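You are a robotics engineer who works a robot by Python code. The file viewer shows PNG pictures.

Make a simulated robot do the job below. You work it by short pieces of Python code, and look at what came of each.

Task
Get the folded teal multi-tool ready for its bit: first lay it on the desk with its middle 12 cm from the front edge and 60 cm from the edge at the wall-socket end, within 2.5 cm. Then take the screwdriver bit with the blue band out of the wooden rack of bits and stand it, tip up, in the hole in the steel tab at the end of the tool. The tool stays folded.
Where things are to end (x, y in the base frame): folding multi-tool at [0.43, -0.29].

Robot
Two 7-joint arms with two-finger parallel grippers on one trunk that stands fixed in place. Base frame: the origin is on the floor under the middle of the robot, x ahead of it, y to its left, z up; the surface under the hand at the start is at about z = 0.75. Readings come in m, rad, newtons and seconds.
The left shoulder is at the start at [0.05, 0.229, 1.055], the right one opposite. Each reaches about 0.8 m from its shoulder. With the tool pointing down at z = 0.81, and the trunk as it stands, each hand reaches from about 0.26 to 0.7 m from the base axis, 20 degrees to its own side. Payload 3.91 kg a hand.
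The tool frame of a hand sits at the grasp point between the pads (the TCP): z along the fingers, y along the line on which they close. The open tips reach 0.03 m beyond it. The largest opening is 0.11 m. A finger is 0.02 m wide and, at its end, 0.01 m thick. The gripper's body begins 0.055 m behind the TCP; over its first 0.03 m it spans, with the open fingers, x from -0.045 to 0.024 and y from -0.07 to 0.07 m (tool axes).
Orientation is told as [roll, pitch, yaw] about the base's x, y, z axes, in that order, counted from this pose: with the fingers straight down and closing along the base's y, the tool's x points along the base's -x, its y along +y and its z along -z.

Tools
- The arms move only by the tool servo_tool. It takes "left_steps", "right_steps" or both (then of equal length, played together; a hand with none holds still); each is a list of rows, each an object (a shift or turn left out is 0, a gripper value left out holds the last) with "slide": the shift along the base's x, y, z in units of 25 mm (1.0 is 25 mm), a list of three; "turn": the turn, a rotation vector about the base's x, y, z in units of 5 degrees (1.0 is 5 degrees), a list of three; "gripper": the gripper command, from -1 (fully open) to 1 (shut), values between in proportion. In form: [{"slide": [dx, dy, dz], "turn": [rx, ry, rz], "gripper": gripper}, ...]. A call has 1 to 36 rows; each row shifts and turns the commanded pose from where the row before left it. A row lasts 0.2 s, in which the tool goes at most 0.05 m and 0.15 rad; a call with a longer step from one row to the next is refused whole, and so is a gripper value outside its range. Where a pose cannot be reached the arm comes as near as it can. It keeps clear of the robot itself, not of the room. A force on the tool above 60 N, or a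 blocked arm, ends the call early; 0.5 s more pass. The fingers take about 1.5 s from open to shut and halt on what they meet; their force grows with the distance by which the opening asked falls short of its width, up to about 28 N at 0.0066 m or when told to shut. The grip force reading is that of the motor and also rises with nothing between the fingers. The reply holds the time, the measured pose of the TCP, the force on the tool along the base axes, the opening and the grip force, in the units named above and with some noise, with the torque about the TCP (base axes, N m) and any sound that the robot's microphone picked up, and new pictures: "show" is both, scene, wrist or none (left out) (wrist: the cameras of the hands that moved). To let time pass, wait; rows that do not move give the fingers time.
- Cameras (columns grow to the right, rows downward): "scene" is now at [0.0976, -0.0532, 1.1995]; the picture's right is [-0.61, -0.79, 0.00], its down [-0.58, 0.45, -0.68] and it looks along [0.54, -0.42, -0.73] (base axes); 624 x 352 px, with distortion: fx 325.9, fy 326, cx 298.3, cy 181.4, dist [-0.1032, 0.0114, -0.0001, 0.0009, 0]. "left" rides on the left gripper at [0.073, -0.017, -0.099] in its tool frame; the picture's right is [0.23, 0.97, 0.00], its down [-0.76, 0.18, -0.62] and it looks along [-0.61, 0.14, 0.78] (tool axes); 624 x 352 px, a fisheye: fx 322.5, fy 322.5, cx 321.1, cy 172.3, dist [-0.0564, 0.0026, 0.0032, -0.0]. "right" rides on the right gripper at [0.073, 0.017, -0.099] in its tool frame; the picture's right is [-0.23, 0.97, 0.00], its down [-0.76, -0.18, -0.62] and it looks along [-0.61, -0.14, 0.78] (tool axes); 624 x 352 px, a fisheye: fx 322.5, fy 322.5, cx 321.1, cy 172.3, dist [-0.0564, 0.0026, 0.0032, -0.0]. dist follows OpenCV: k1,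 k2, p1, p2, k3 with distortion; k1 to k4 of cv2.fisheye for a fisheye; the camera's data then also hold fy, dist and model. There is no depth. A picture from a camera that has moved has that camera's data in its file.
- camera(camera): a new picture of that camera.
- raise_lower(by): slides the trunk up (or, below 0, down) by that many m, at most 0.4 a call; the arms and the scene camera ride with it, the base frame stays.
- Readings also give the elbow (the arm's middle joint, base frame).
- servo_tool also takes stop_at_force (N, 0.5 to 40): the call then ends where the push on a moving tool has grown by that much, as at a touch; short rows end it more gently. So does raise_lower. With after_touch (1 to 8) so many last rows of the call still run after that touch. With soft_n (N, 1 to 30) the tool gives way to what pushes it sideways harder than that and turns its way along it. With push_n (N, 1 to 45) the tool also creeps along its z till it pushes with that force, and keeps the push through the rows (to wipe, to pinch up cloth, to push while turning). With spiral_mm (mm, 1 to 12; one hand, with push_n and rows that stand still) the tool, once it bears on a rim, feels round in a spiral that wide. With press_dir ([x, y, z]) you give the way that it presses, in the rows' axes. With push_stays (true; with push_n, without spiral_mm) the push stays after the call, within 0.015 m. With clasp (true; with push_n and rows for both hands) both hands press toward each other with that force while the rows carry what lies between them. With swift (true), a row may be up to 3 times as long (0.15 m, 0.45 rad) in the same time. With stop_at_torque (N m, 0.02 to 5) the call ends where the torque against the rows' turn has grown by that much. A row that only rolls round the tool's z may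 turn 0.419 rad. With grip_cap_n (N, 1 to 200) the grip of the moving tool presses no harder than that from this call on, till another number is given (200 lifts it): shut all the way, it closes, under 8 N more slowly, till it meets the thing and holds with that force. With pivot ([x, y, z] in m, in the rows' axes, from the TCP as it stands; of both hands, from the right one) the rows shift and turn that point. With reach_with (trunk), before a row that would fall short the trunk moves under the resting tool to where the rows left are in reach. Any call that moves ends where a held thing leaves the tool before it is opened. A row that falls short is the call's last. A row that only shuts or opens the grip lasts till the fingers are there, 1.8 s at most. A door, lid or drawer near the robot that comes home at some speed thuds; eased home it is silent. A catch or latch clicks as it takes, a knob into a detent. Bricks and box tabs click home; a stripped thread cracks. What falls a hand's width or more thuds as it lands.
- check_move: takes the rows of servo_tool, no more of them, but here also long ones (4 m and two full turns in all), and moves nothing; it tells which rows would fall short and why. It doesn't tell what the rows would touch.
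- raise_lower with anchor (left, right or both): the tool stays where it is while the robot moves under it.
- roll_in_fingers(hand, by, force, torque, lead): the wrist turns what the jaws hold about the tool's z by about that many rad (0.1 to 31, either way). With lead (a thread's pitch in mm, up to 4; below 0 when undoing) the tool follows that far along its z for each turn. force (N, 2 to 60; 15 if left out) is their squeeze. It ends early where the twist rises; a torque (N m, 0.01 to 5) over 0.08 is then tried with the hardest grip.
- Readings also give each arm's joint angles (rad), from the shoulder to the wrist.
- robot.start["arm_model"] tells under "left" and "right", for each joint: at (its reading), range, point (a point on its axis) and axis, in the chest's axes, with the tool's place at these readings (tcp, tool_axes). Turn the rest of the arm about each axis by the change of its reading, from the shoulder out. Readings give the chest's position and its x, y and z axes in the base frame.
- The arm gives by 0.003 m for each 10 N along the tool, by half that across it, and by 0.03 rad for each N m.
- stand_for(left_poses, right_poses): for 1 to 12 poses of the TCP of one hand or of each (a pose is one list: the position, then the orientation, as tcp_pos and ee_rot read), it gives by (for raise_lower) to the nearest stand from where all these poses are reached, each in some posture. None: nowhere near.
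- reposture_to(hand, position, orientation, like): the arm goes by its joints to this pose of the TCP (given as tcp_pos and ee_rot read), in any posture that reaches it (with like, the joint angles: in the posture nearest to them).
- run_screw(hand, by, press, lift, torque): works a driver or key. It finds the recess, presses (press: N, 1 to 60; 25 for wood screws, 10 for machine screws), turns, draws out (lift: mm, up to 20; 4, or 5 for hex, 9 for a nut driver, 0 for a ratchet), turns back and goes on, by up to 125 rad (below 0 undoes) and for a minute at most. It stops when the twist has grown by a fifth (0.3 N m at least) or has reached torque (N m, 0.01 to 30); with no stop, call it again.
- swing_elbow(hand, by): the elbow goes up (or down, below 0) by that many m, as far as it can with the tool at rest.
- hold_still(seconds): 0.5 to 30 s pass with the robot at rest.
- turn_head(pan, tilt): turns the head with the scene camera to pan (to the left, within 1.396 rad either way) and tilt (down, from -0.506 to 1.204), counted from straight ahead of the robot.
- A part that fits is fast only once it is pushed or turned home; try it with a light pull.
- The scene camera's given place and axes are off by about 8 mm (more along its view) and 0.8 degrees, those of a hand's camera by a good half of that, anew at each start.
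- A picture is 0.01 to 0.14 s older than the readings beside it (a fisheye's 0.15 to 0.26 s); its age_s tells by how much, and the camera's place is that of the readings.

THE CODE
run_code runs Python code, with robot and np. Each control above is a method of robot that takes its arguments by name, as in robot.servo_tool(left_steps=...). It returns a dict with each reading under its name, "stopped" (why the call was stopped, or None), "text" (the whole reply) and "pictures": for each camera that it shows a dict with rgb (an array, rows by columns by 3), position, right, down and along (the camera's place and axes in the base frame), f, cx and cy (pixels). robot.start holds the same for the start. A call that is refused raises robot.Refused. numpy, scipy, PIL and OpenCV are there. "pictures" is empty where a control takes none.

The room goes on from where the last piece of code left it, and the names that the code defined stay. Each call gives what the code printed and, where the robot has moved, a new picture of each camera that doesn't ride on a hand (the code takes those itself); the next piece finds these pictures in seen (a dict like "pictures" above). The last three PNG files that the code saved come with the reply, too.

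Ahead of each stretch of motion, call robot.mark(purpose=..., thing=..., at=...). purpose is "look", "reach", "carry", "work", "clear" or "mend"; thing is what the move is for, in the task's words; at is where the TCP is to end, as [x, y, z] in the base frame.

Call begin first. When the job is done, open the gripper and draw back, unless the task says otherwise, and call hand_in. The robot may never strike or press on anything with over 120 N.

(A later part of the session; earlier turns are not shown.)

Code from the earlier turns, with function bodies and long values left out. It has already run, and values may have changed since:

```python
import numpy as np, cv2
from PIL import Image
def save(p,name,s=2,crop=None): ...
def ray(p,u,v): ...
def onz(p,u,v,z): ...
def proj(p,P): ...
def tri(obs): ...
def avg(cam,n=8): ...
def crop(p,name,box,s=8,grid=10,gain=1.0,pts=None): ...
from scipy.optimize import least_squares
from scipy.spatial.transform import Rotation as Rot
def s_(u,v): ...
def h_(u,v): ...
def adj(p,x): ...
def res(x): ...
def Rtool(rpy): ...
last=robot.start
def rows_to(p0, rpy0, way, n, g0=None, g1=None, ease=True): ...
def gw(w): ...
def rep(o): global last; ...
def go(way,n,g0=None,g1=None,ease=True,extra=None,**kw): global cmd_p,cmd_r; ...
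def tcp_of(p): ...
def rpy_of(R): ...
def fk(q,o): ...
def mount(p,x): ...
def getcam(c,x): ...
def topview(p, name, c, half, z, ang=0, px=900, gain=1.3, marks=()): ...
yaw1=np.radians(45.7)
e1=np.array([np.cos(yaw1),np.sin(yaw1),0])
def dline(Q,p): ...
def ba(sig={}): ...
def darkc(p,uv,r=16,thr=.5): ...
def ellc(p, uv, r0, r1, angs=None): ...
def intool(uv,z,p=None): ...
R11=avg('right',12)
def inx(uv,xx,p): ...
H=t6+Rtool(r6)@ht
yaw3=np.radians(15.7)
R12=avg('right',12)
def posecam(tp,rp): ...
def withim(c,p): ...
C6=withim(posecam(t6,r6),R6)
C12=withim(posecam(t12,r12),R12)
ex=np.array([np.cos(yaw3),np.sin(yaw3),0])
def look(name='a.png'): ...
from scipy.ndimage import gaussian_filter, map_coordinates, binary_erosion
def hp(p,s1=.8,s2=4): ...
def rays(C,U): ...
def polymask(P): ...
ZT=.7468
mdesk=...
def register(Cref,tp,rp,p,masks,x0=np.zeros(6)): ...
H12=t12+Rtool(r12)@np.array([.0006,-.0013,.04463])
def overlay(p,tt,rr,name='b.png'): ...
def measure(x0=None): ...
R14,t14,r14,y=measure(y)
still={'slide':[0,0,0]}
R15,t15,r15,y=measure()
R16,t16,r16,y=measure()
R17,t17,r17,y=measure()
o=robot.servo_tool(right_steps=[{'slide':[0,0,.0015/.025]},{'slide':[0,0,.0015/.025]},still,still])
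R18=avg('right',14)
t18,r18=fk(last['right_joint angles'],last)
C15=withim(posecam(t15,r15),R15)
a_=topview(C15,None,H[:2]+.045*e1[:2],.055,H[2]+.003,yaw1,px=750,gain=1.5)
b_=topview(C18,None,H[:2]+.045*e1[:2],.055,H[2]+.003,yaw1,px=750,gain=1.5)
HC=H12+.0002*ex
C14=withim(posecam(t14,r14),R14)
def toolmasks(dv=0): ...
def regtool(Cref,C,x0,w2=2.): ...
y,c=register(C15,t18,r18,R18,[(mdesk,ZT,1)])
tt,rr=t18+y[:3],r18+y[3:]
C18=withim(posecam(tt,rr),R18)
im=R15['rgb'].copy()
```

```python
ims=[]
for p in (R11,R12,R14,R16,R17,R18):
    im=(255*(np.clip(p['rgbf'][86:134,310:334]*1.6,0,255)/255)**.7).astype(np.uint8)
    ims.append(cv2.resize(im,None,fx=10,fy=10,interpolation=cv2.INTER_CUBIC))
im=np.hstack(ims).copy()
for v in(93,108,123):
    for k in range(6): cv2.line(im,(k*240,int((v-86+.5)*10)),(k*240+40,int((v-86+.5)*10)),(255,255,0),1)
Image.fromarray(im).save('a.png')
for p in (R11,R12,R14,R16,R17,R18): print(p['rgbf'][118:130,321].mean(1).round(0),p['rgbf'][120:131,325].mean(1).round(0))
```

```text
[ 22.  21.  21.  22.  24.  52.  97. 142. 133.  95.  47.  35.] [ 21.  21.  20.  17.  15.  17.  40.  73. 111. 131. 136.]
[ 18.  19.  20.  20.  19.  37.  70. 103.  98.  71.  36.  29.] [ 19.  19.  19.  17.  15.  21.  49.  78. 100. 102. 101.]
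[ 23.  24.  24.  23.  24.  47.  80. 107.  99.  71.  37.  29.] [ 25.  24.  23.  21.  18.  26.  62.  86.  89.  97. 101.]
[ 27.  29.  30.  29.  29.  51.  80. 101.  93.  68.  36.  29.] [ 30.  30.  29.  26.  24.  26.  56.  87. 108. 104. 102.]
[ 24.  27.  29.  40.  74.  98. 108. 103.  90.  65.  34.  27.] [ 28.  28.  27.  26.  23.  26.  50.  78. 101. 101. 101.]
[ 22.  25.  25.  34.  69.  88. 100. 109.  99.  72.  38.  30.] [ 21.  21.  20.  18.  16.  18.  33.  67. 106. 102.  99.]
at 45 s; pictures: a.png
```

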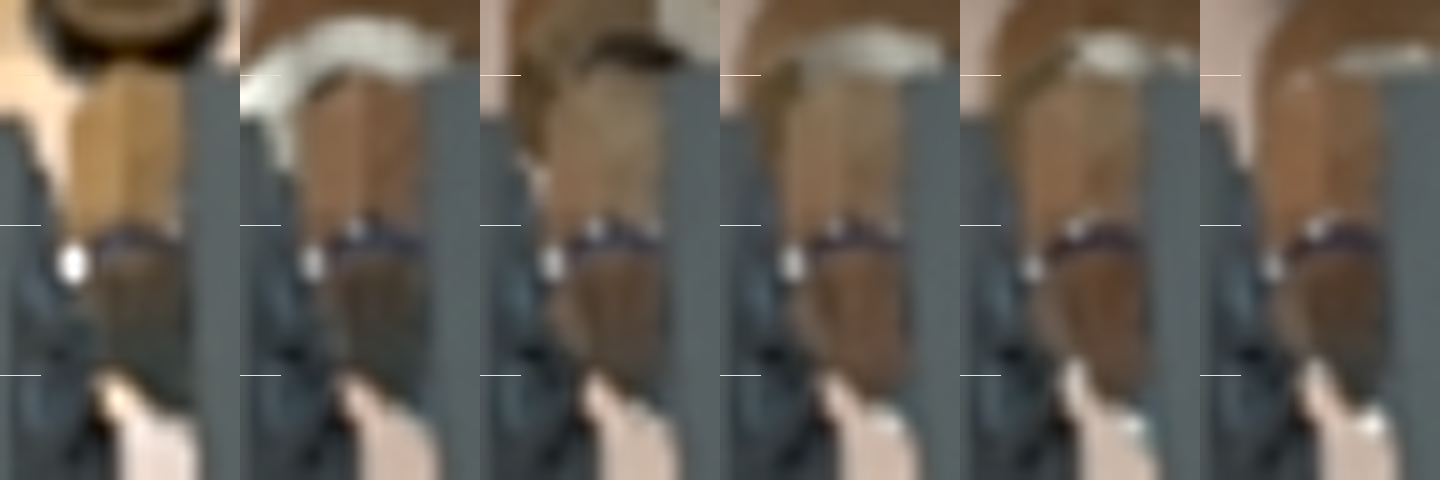

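```python
BT=np.array([.0028,.0002,.039])
def meas2(zprev):
    p=avg('right',16);tp,rp=fk(last['right_joint angles'],last)
    y,c=register(C15,tp,rp,p,[(mdesk,ZT,1)]);tt,rr=tp+y[:3],rp+y[3:];C=withim(posecam(tt,rr),p)
    z,c2=regtool(C15,C,zprev,1.5);Hn=HC+[z[0],z[1],0]
    hh=Rtool(rr).T@(Hn-tt);err=Hn-(tt+Rtool(rr)@BT)
    print('fk',tp.round(4),'corr',y.round(4),round(c,2),'tool',z.round(4),round(c2,2));print('hole in hand',(1000*hh).round(2),'move needed (base, mm)',(1000*err).round(2),'yaw err deg',np.degrees(r15[2]+z[2]-rr[2]).round(2))
    ang=yaw3+z[2];b_=topview(C,None,Hn[:2],.011,H[2],ang,px=750,gain=1.7)
    a_=topview(C6,None,(H+.0002*ex)[:2],.011,H[2],yaw3,px=750,gain=1.1);g6=cv2.cvtColor(a_,cv2.COLOR_RGB2GRAY)
    cn_=[c for c in cv2.findContours((g6>125).astype(np.uint8),cv2.RETR_LIST,cv2.CHAIN_APPROX_NONE)[0] if len(c)>200]
    cv2.drawContours(b_,cn_,-1,(255,0,255),1);Image.fromarray(b_).save('b.png');crop(p,'a.png',(300,76,344,124),20,grid=5,gain=1.7)
    return p,tt,rr,z,err
z=np.array([.00206,.00093,-.0675]);Hn=HC+[z[0],z[1],0]
rn=rr.copy();rn[2]=r15[2]+z[2];dyaw=rn[2]-rr[2]
d=Hn-Rtool(rn)@BT-tt;d[2]=0;print(d,dyaw)
robot.mark(purpose='carry',thing='screwdriver bit with the blue band',at=[.3995,-.3322,.794])
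def row(v,dy=0): return {'slide':(np.array(v)/.025).tolist(),'turn':[0,0,dy/np.radians(5)]}
rows=[row(d*.4+[0,0,.002],dyaw*.4),row(d*.6+[0,0,.001],dyaw*.6),row([0,0,-.0012]),row([0,0,-.001]),row([0,0,-.0008]),still,still]
o=robot.servo_tool(right_steps=rows);rep(o)
R19,tt,rr,z,err=meas2(z)
```

```text
[0.00208018 0.00224033 0.        ] -0.06559923949298652
t 46.1 stopped None
  right_tcp_pos [0.4007, -0.3325, 0.8024]
  right_ee_rot [0.005, 0.001, 0.21]
  right_force [0.9, 0.4, 0.3]
  right_moment [0.01, -0.02, -0.02]
  right_gripper_width 0.0055
  right_grasp_force 27.6
  right_joint angles [-0.841, 2.19, 0.4, 1.969, 1.789, -0.941, 0.496]
  right_elbow [0.1997, -0.4769, 1.1647]
  chest position [-0.0007, 0.0001, 1.0538]
fk [ 0.3996 -0.3323  0.8013] corr [-0.0006  0.0003 -0.0006  0.0034 -0.0146  0.0067] 2.36 tool [ 0.0019  0.0007 -0.0633] 4.17
hole in hand [ 3.06 -0.21 39.56] move needed (base, mm) [-0.16 -0.45 -0.56] yaw err deg -0.04
at 46 s; pictures: scene, b.png, a.png
```

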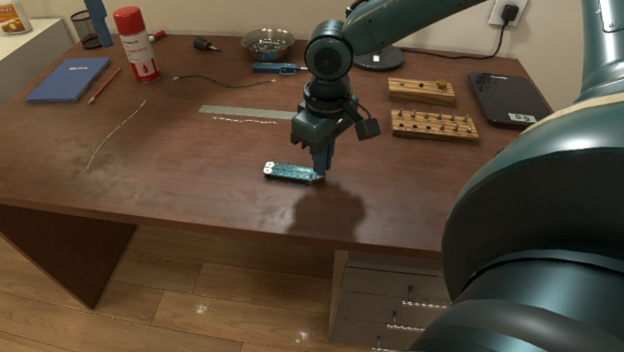

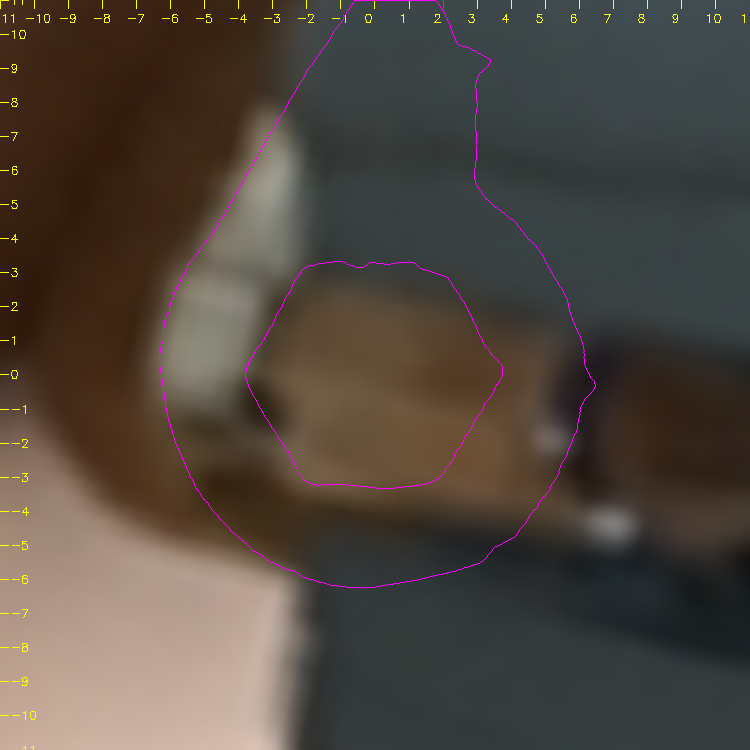

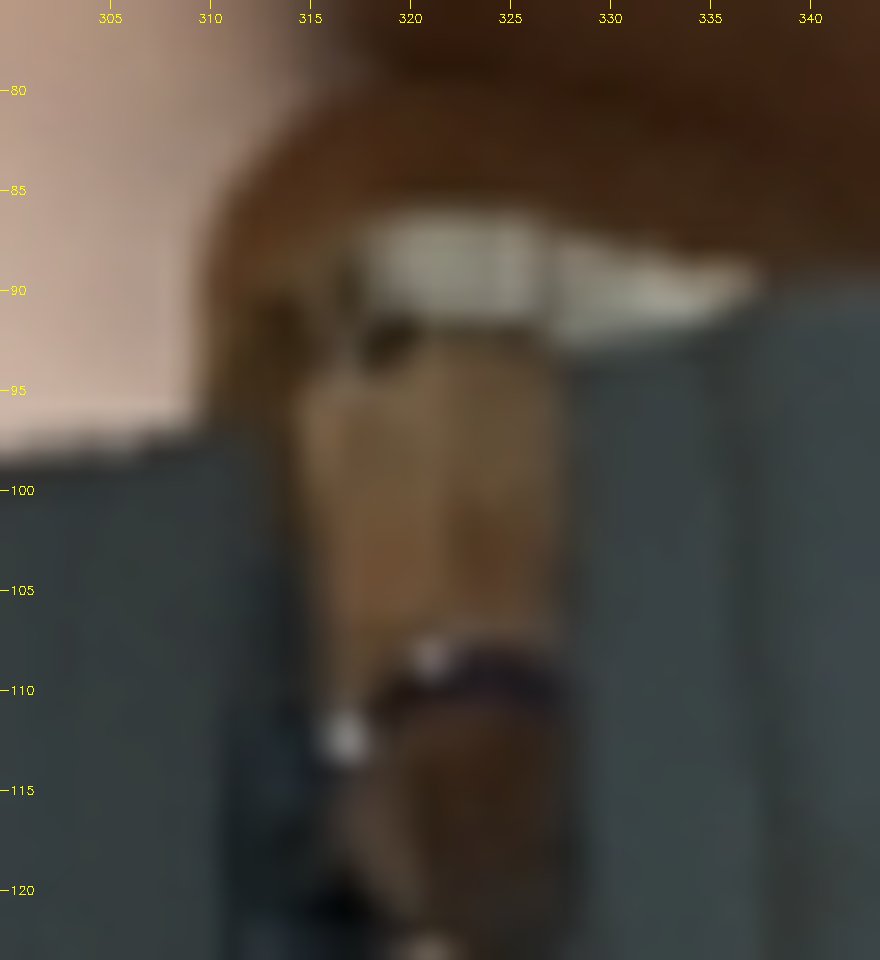

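```python
ya=.21;ex=np.array([np.cos(ya),np.sin(ya),0]);ey=np.array([-np.sin(ya),np.cos(ya),0])
o=robot.servo_tool(right_steps=[row(-.0004*ey+[0,0,-.0003]),still,still,still],stop_at_force=2.5);rep(o)
R20,tt,rr,z,err=meas2(z)
```

```text
t 47.1 stopped None
  right_tcp_pos [0.4002, -0.3332, 0.8024]
  right_ee_rot [0.005, 0.001, 0.21]
  right_force [0.1, -0.6, 0.2]
  right_moment [0.01, 0.01, 0.03]
  right_gripper_width 0.0055
  right_grasp_force 28.1
  right_joint angles [-0.843, 2.19, 0.401, 1.965, 1.791, -0.941, 0.49]
  right_elbow [0.1997, -0.4769, 1.1647]
  chest position [-0.0007, 0.0001, 1.0538]
fk [ 0.4004 -0.3328  0.8011] corr [-0.0004  0.0002 -0.0003  0.0023 -0.0127  0.0036] 2.2 tool [ 0.002   0.0007 -0.061 ] 3.83
hole in hand [ 3.67  0.56 39.64] move needed (base, mm) [-0.91  0.17 -0.65] yaw err deg 0.15
at 47 s; pictures: scene, b.png, a.png
```

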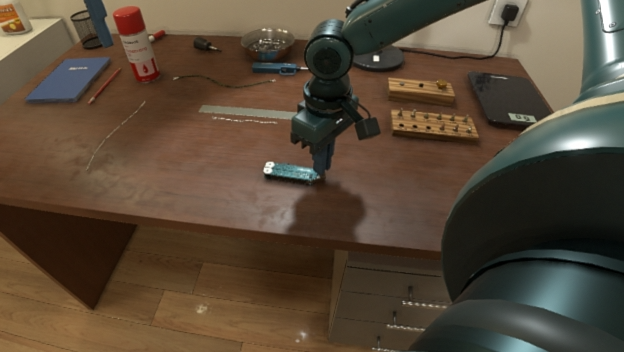

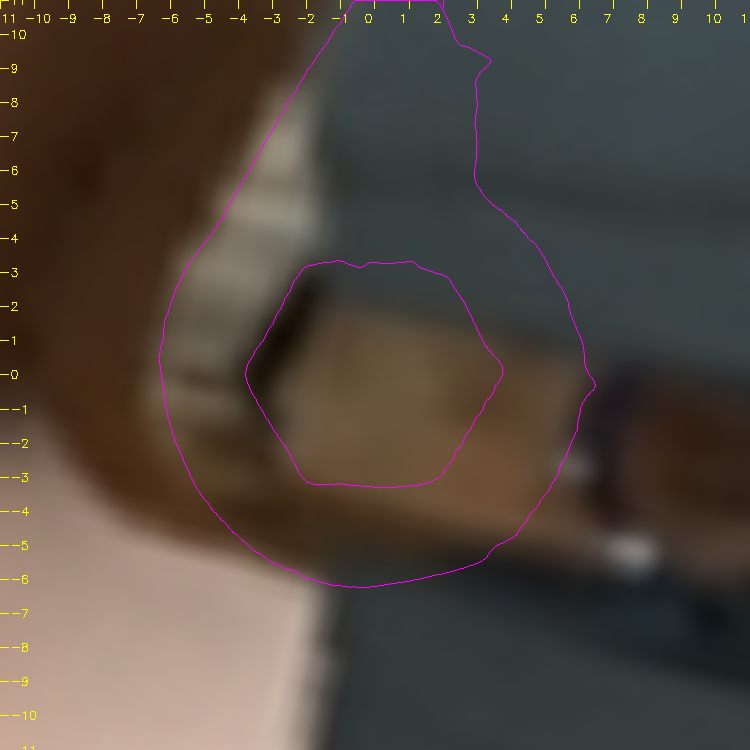

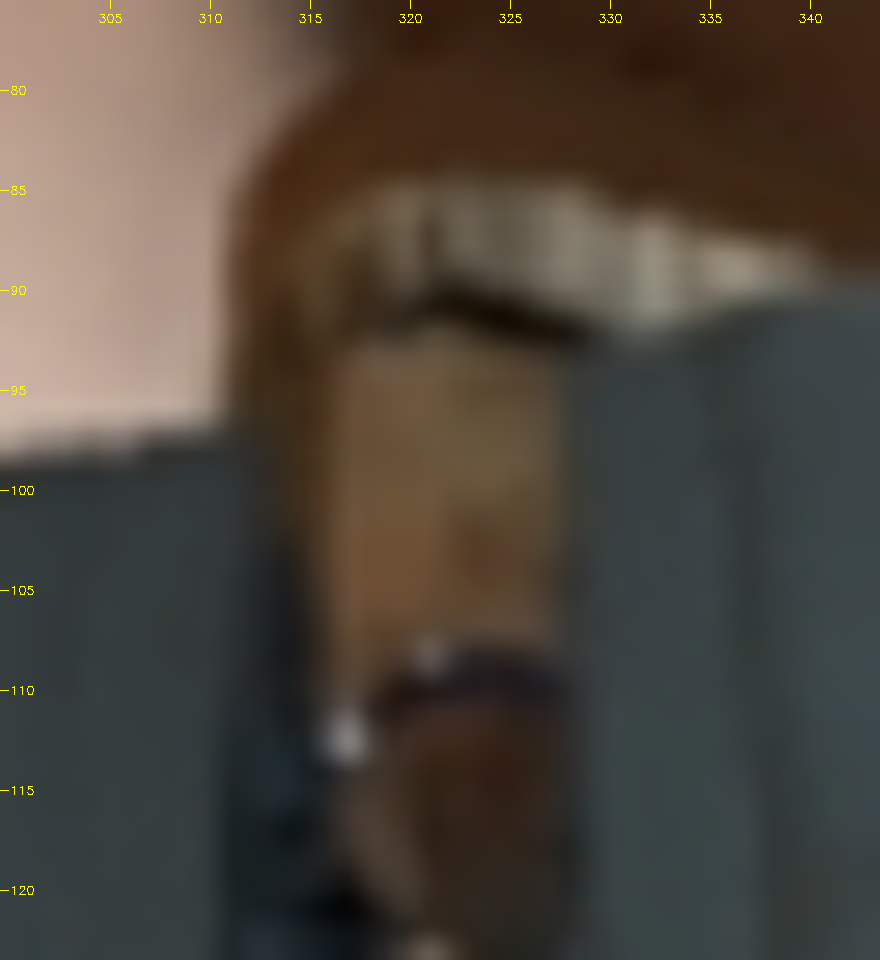

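```python
o=robot.hold_still(seconds=1.0);rep(o)
R21,tt,rr,z,err=meas2(z)
```

```text
t 48.1 stopped None
  right_tcp_pos [0.4002, -0.3332, 0.8024]
  right_ee_rot [0.005, 0.001, 0.21]
  right_force [0.1, -0.1, 0.2]
  right_moment [0.01, -0.05, -0.01]
  right_gripper_width 0.0055
  right_grasp_force 27.6
  right_joint angles [-0.843, 2.19, 0.401, 1.965, 1.791, -0.941, 0.49]
  right_elbow [0.1997, -0.4769, 1.1647]
  chest position [-0.0007, 0.0001, 1.0538]
fk [ 0.4004 -0.3328  0.8011] corr [-0.0005  0.0003 -0.0003  0.0022 -0.0126  0.0038] 2.22 tool [ 0.002   0.0007 -0.0605] 4.01
hole in hand [ 3.59  0.54 39.58] move needed (base, mm) [-0.84  0.17 -0.59] yaw err deg 0.17
at 48 s; pictures: scene, b.png, a.png
```

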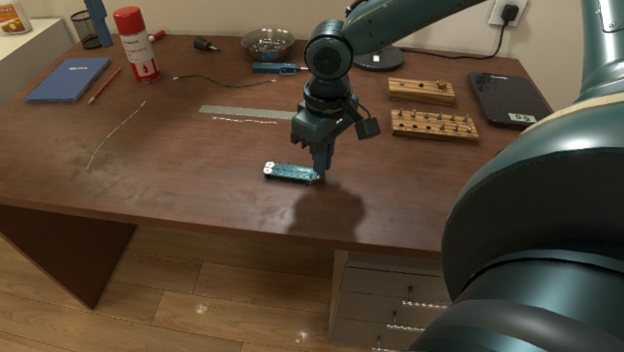

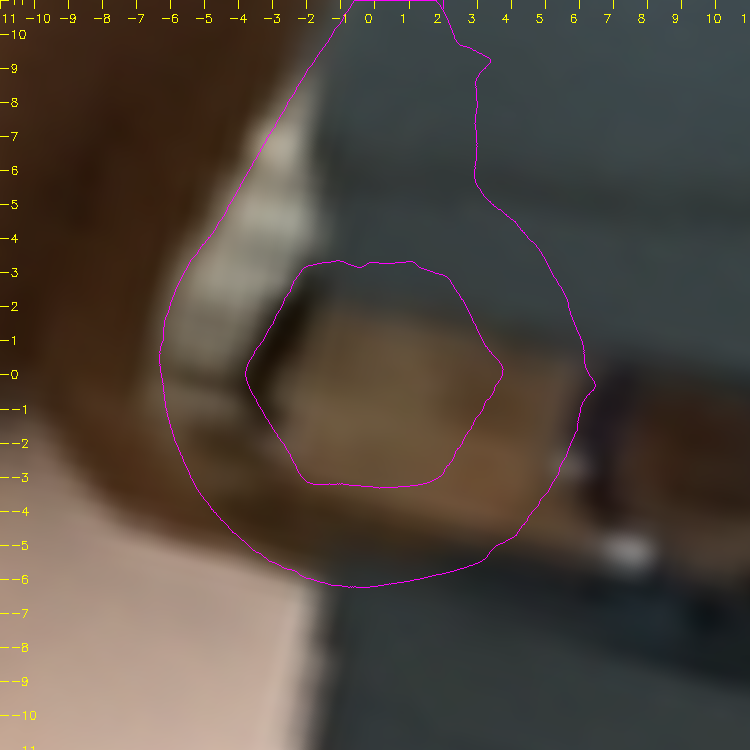

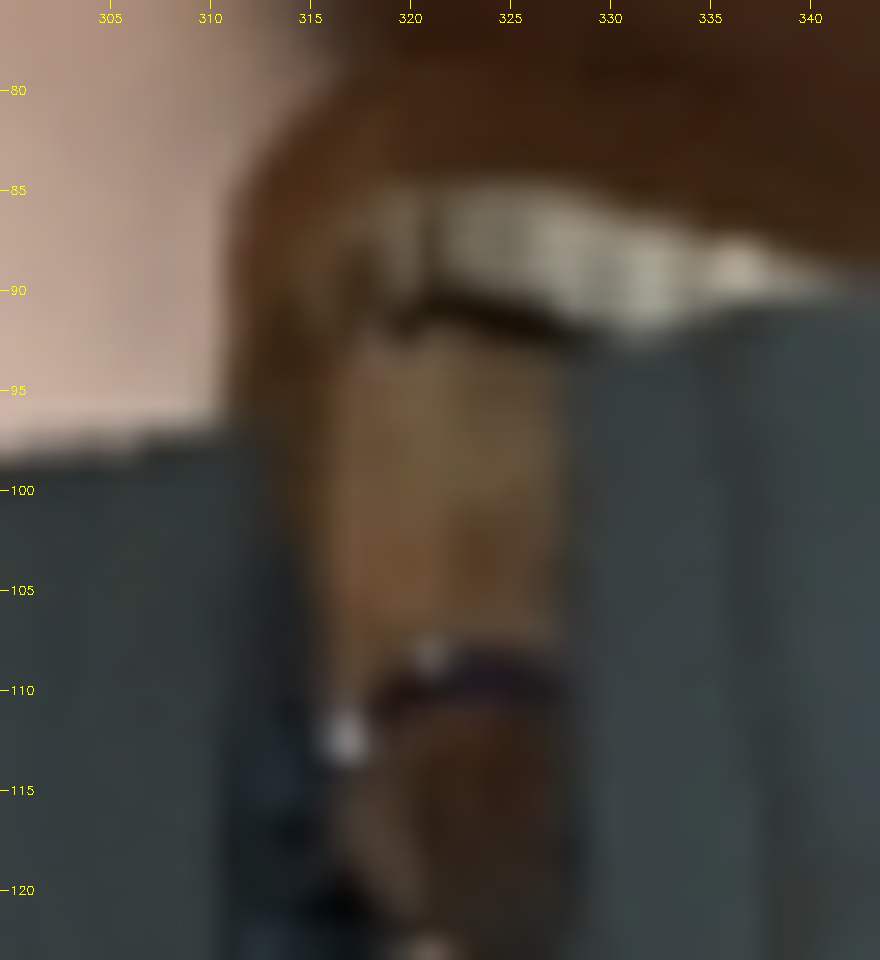

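```python
o=robot.servo_tool(right_steps=[row(-.0006*ex+.0003*ey),still,still,still],stop_at_force=2.5);rep(o)
R22,tt,rr,z,err=meas2(z)
```

```text
t 49.1 stopped None
  right_tcp_pos [0.3992, -0.3328, 0.803]
  right_ee_rot [0.005, 0.001, 0.21]
  right_force [-0.1, -0.7, 0.0]
  right_moment [0.0, -0.03, 0.05]
  right_gripper_width 0.0055
  right_grasp_force 28.1
  right_joint angles [-0.841, 2.19, 0.4, 1.969, 1.789, -0.941, 0.496]
  right_elbow [0.1997, -0.4769, 1.1647]
  chest position [-0.0007, 0.0001, 1.0538]
fk [ 0.3996 -0.3323  0.8013] corr [-0.0006  0.0002 -0.0006  0.0032 -0.0147  0.0069] 2.39 tool [ 0.0019  0.0007 -0.0641] 3.68
hole in hand [ 3.07 -0.12 39.51] move needed (base, mm) [-0.19 -0.36 -0.52] yaw err deg -0.09
at 49 s; pictures: scene, b.png, a.png
```

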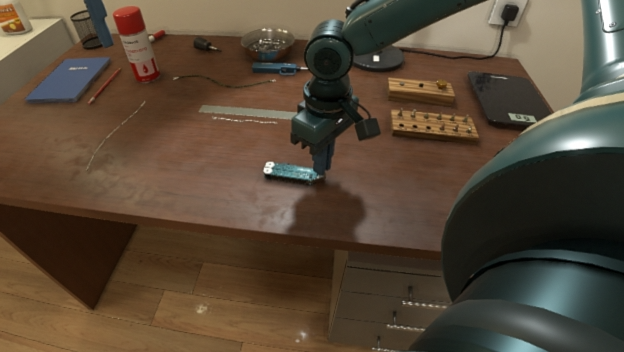

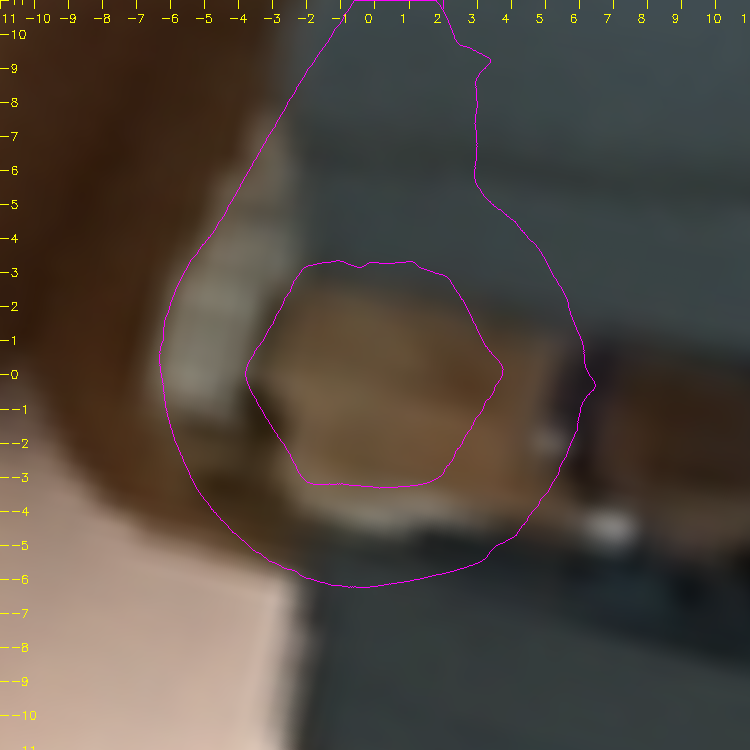

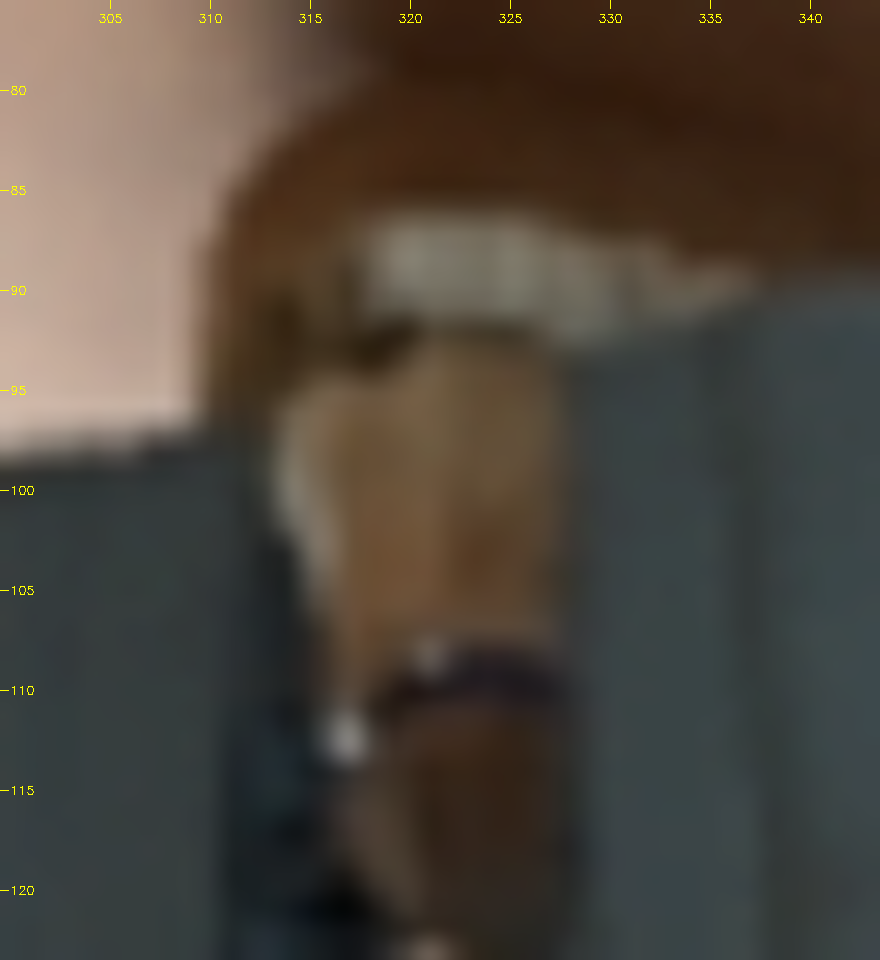

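```python
rows=[row(-.0001*ey+[0,0,-.0004])]*2+[row([0,0,-.0004])]*3+[row([0,0,-.0007])]*7+[still,still]
o=robot.servo_tool(right_steps=rows,stop_at_force=2.5);rep(o)
R23,tt,rr,z,err=meas2(z)
```

```text
t 50.3 stopped stopped in row 4 (right hand): the force on the tool changed by as much as was asked; the commanded pose now lies on the row's line, as far along as the tool got
  right_tcp_pos [0.4001, -0.3318, 0.8019]
  right_ee_rot [0.005, 0.001, 0.21]
  right_force [-0.7, 0.2, 0.7]
  right_moment [-0.03, 0.03, -0.03]
  right_gripper_width 0.0055
  right_grasp_force 28.4
  right_joint angles [-0.843, 2.19, 0.4, 1.969, 1.789, -0.939, 0.496]
  right_elbow [0.1997, -0.4769, 1.1647]
  chest position [-0.0007, 0.0001, 1.0538]
fk [ 0.3995 -0.332   0.8006] corr [-0.0004 -0.     -0.0008  0.0022 -0.0166  0.0078] 2.98 tool [ 0.0019  0.0007 -0.0616] 4.37
hole in hand [ 3.05 -0.26 38.67] move needed (base, mm) [-0.15 -0.5   0.32] yaw err deg -0.0
at 50 s; pictures: scene, b.png, a.png
```

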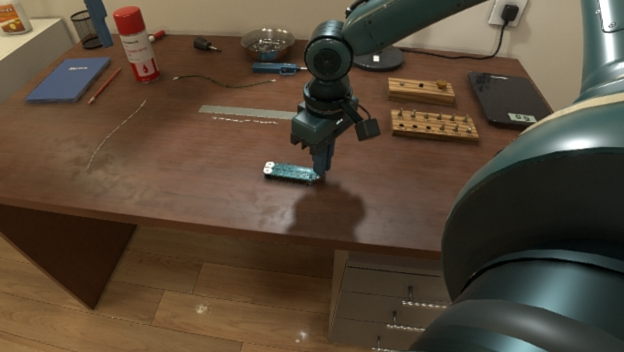

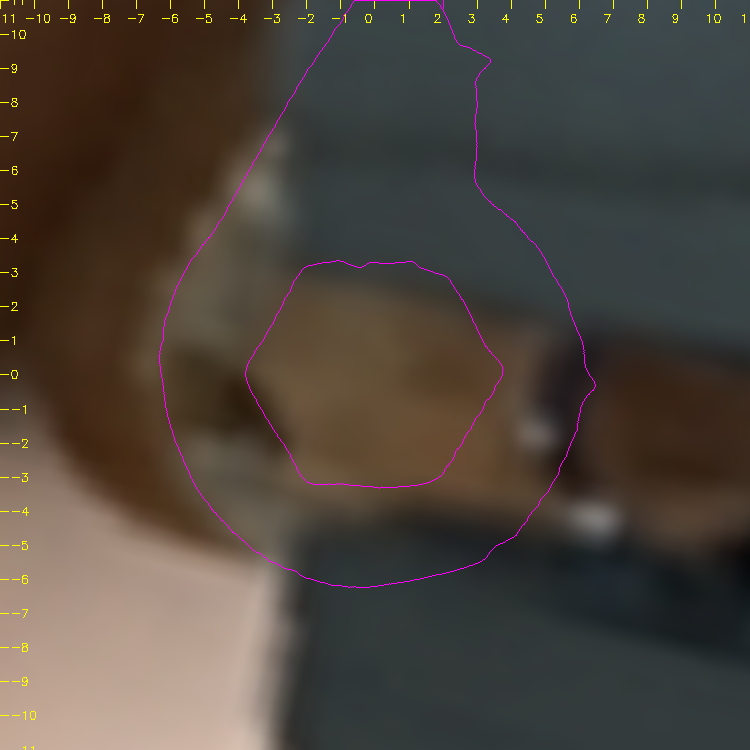

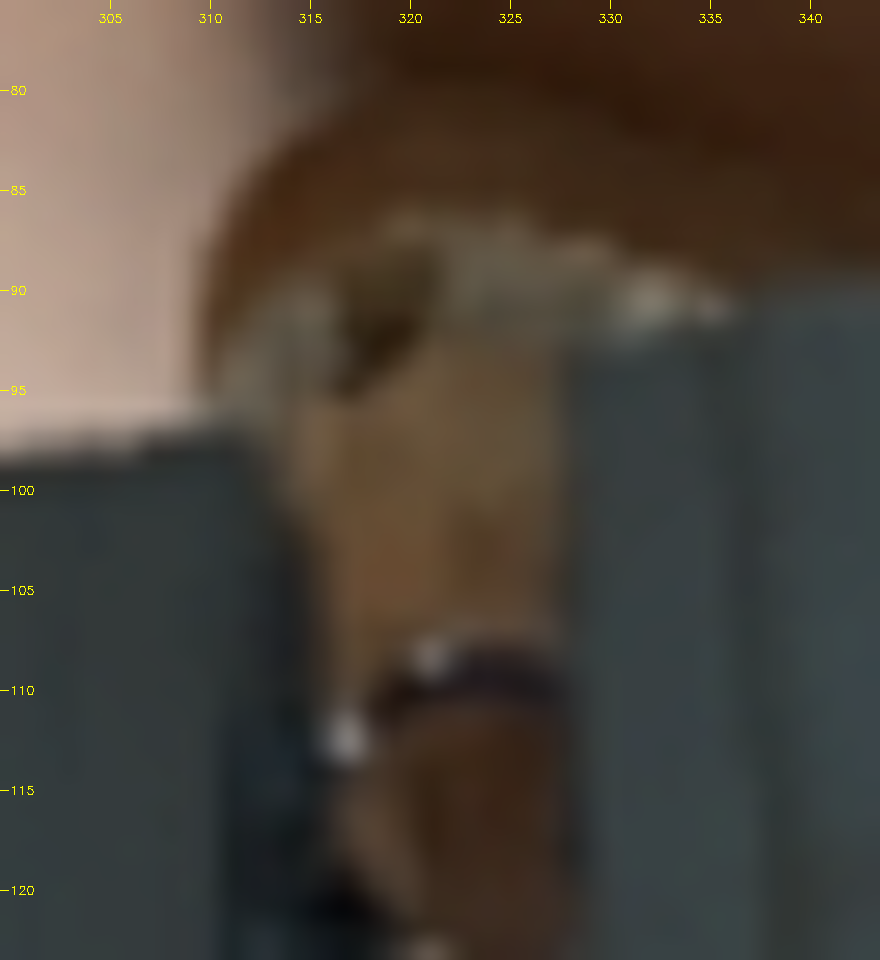

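```python
rows=[row(-.00012*ey+[0,0,-.0002])]*2+[row(-.00012*ey+[0,0,-.00008])]*3+[still,still,still]
o=robot.servo_tool(right_steps=rows,stop_at_force=5);rep(o)
R24,tt,rr,z,err=meas2(z)
```

```text
t 52.1 stopped None
  right_tcp_pos [0.3997, -0.3341, 0.8021]
  right_ee_rot [0.005, 0.001, 0.21]
  right_force [-0.7, 1.1, 2.0]
  right_moment [0.04, 0.01, -0.02]
  right_gripper_width 0.0055
  right_grasp_force 27.5
  right_joint angles [-0.843, 2.187, 0.398, 1.967, 1.787, -0.939, 0.49]
  right_elbow [0.1997, -0.4769, 1.1647]
  chest position [-0.0008, 0.0002, 1.0538]
fk [ 0.3995 -0.3335  0.8001] corr [-0.0001  0.0002 -0.0003  0.0015 -0.0163  0.0049] 3.43 tool [ 0.0021  0.0009 -0.0613] 4.8
hole in hand [ 2.85  1.26 38.64] move needed (base, mm) [-0.28  1.02  0.37] yaw err deg 0.04
at 52 s; pictures: scene, b.png, a.png
```

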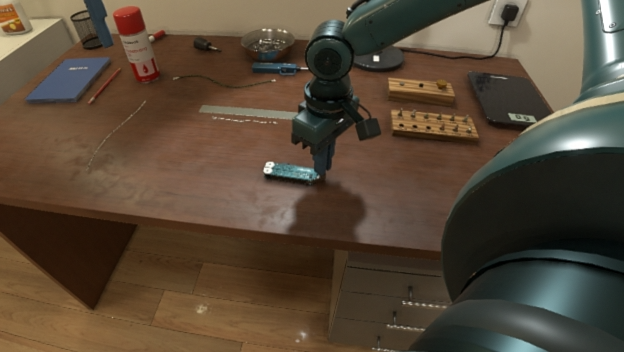

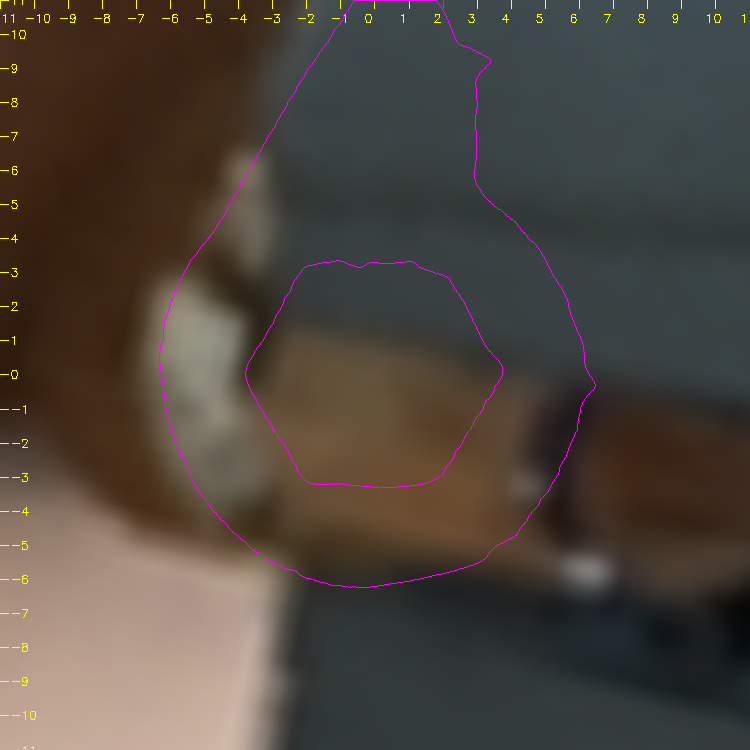

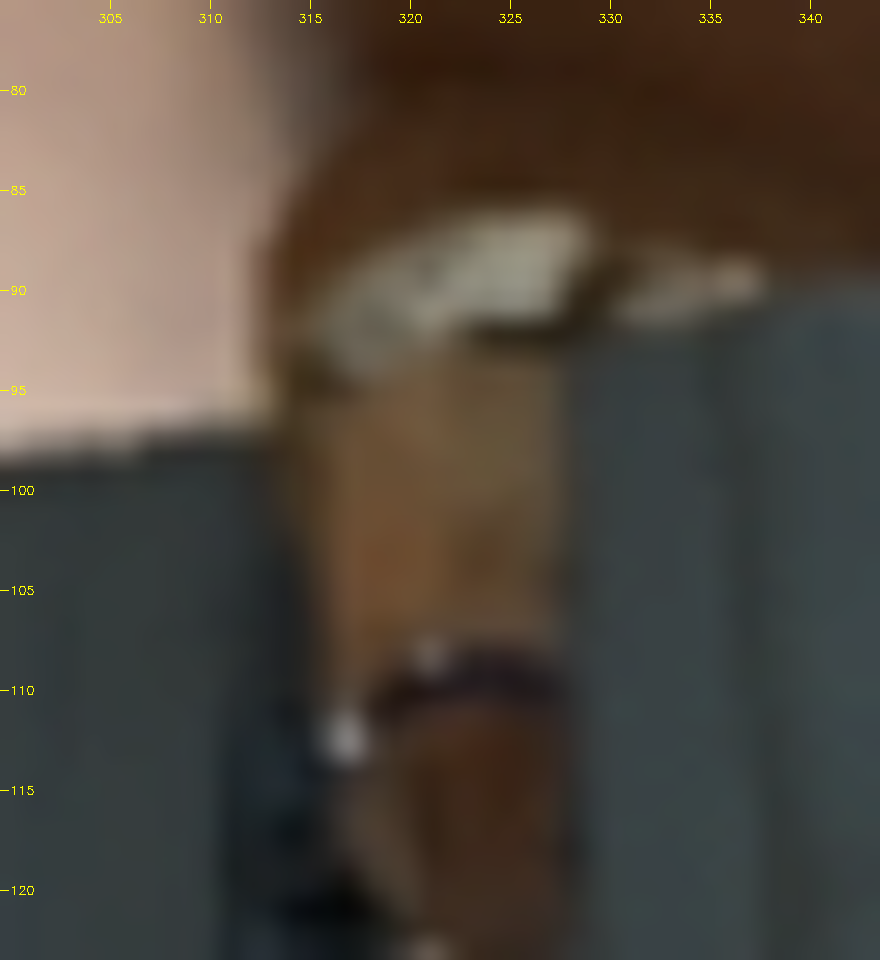

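```python
TH=np.radians(10)
def row3(v,w): return {'slide':(np.array(v)/.025).tolist(),'turn':(np.array(w)/np.radians(5)).tolist()}
piv=(Rtool(rr*[0,0,1])@BT).tolist();print(piv)
robot.mark(purpose='mend',thing='screwdriver bit with the blue band',at=[.398,-.327,.802])
rows=[row([0,0,.0022])]+[row3(-.0001*ey+[0,0,.0002],-TH*k*ex) for k in(.2,.3,.3,.2)]+[still,still,still]
o=robot.servo_tool(right_steps=rows,pivot=piv);rep(o)
R25,tt,rr,z,err=meas2(z)
save(R25,'r.png',2)
```

```text
[-0.002778468250560665, -0.000400142700328716, -0.039]
t 53.8 stopped None
  right_tcp_pos [0.3982, -0.3274, 0.803]
  right_ee_rot [-0.172, -0.006, 0.205]
  right_force [0.1, -0.4, -0.7]
  right_moment [-0.01, 0.01, 0.01]
  right_gripper_width 0.0055
  right_grasp_force 27.6
  right_joint angles [-0.836, 2.325, 0.368, 2.04, 1.634, -0.944, 0.737]
  right_elbow [0.2244, -0.4505, 1.1877]
  chest position [-0.0007, 0.0001, 1.0538]
fk [ 0.3976 -0.3275  0.8016] corr [ 0.0011  0.0026  0.0021  0.0065  0.0047 -0.0072] 4.26 tool [ 0.002   0.0002 -0.0608] 10.11
hole in hand [ 3.49 -0.39 43.17] move needed (base, mm) [-0.43 -1.38 -4.01] yaw err deg 1.03
at 54 s; pictures: scene, b.png, a.png, r.png
```

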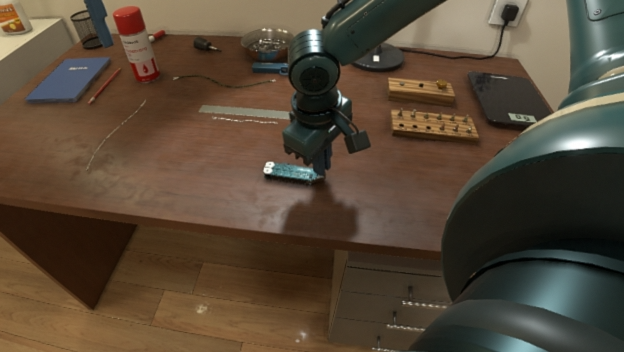

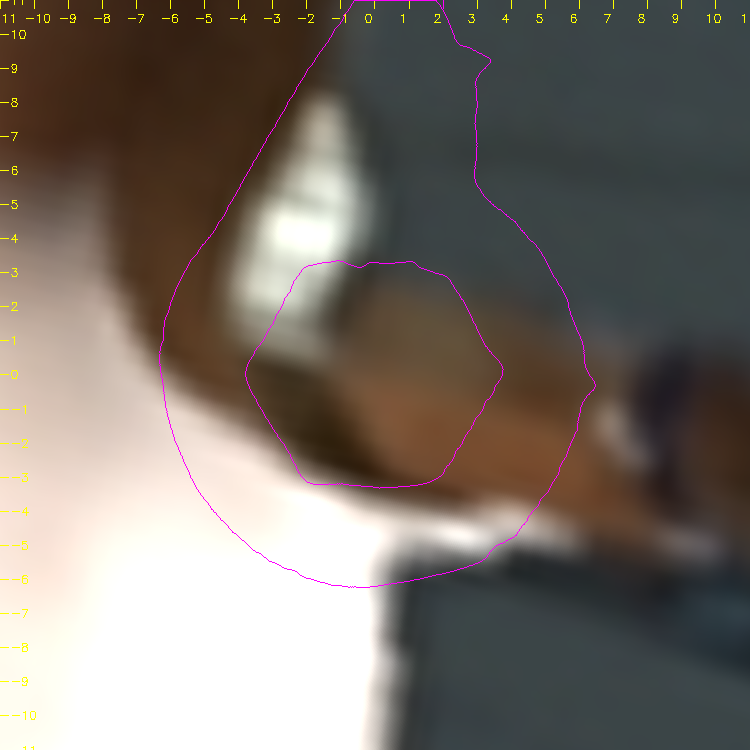

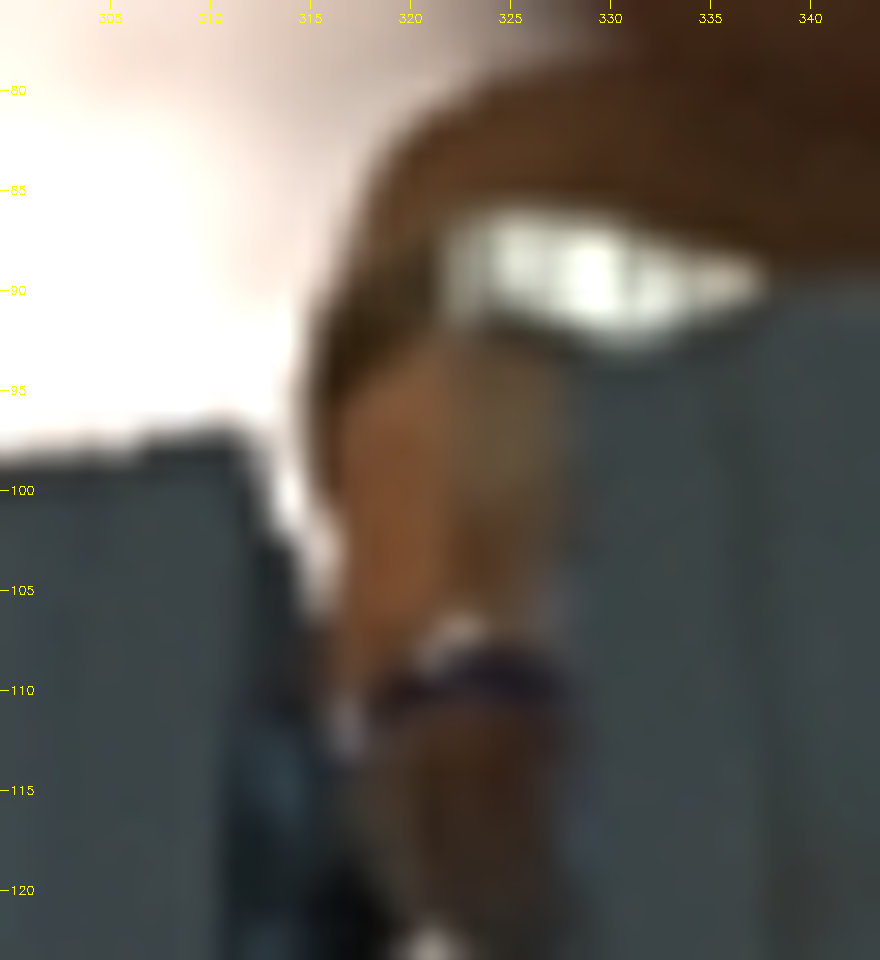

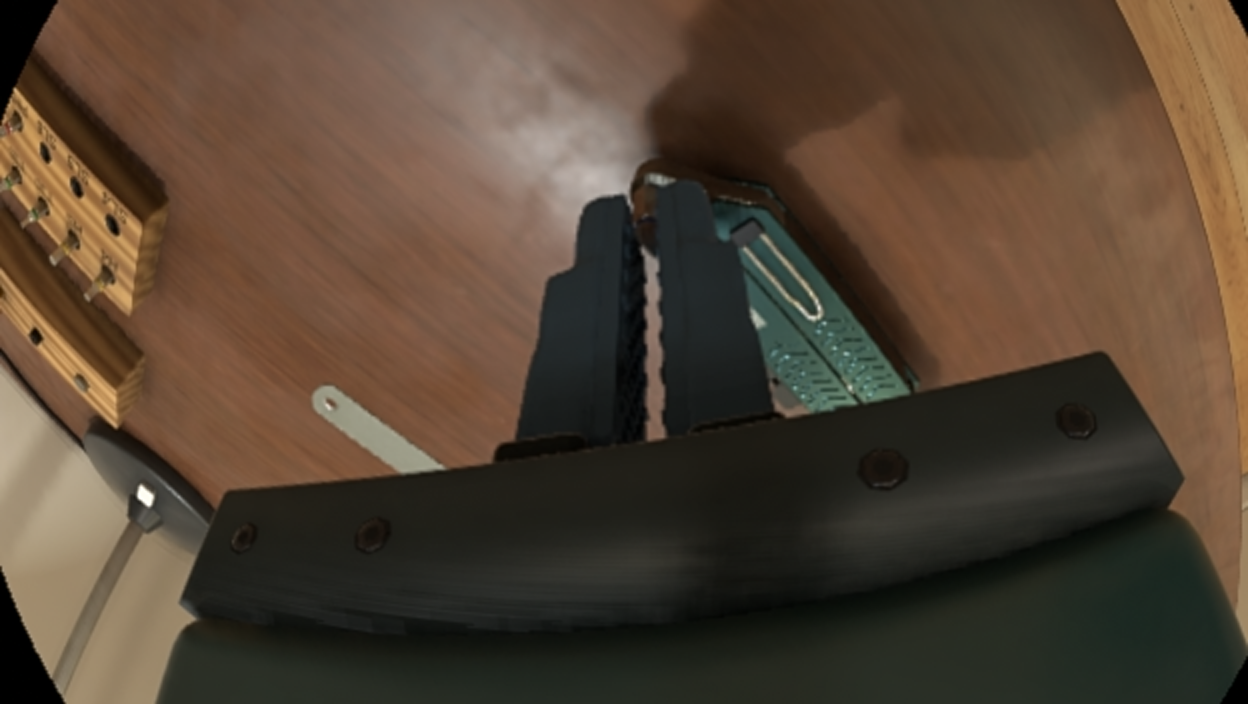

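```python
z=np.array([.002,.0008,-.062]);Hn=HC+[z[0],z[1],0]
def outline(p,tp,rp,dxy=(0,0),name='b.png'):
    C=withim(posecam(tp,rp),p);ang=yaw3+z[2];b_=topview(C,None,Hn[:2]+dxy[0]*ex[:2]+dxy[1]*ey[:2],.011,H[2],ang,px=750,gain=1.3)
    a_=topview(C6,None,(H+.0002*ex)[:2],.011,H[2],yaw3,px=750,gain=1.1);g6=cv2.cvtColor(a_,cv2.COLOR_RGB2GRAY)
    cn_=[c for c in cv2.findContours((g6>125).astype(np.uint8),cv2.RETR_LIST,cv2.CHAIN_APPROX_NONE)[0] if len(c)>200]
    cv2.drawContours(b_,cn_,-1,(255,0,255),1);Image.fromarray(b_).save(name)
def state():
    tp,rp=fk(last['right_joint angles'],last);B=tp+Rtool(rp)@BT;e=Hn-B
    print('fk',tp.round(4),rp.round(4),'hole minus bit end (ex,ey,z) mm',np.round([1000*e@ex,1000*e@ey,1000*e[2]],2));return tp,rp
tp,rp=state();outline(R25,tp,rp)
```

```text
fk [ 0.3976 -0.3275  0.8016] [-0.1721 -0.0046  0.2046] hole minus bit end (ex,ey,z) mm [ 0.81  1.86 -1.97]
at 54 s; pictures: b.png
```

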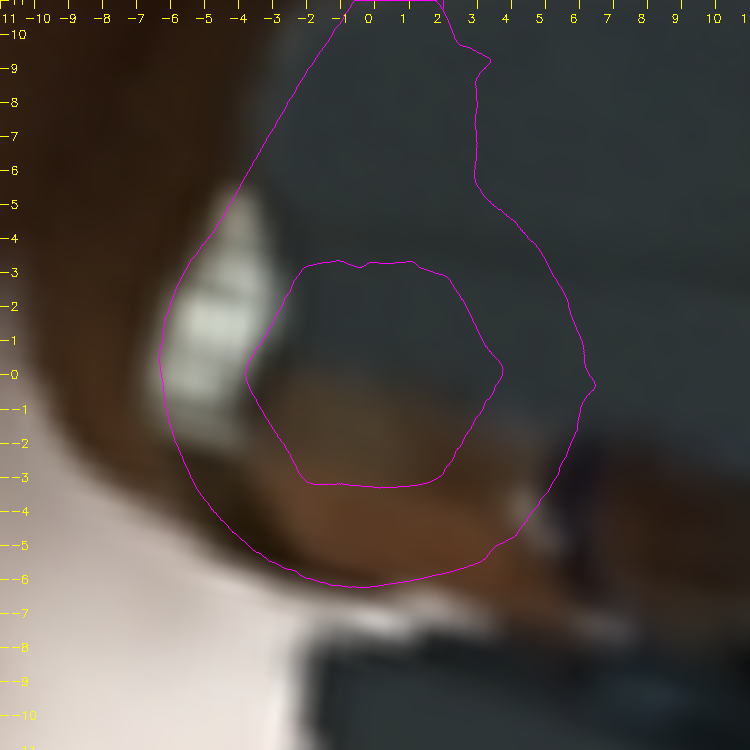

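```python
robot.mark(purpose='carry',thing='screwdriver bit with the blue band',at=[.3975,-.3247,.798])
rows=[row(.00022*ex+[0,0,-.0008])]*3+[row(.0004*ey+[0,0,-.00018])]*6+[still,still,still]
o=robot.servo_tool(right_steps=rows,stop_at_force=5);rep(o)
tp,rp=state();R26=avg('right',16);outline(R26,tp,rp);crop(R26,'a.png',(300,76,344,124),20,grid=5,gain=1.4)
```

```text
t 56.4 stopped None
  right_tcp_pos [0.3987, -0.3258, 0.8]
  right_ee_rot [-0.176, 0.001, 0.206]
  right_force [-0.9, 0.0, 0.4]
  right_moment [0.0, 0.02, 0.02]
  right_gripper_width 0.0055
  right_grasp_force 28.1
  right_joint angles [-0.853, 2.34, 0.375, 2.035, 1.634, -0.942, 0.749]
  right_elbow [0.2296, -0.4455, 1.1863]
  chest position [-0.0007, 0.0001, 1.0538]
fk [ 0.3979 -0.3249  0.7984] [-0.1765  0.0019  0.2039] hole minus bit end (ex,ey,z) mm [ 0.25 -0.45  1.17]
at 56 s; pictures: scene, b.png, a.png
```

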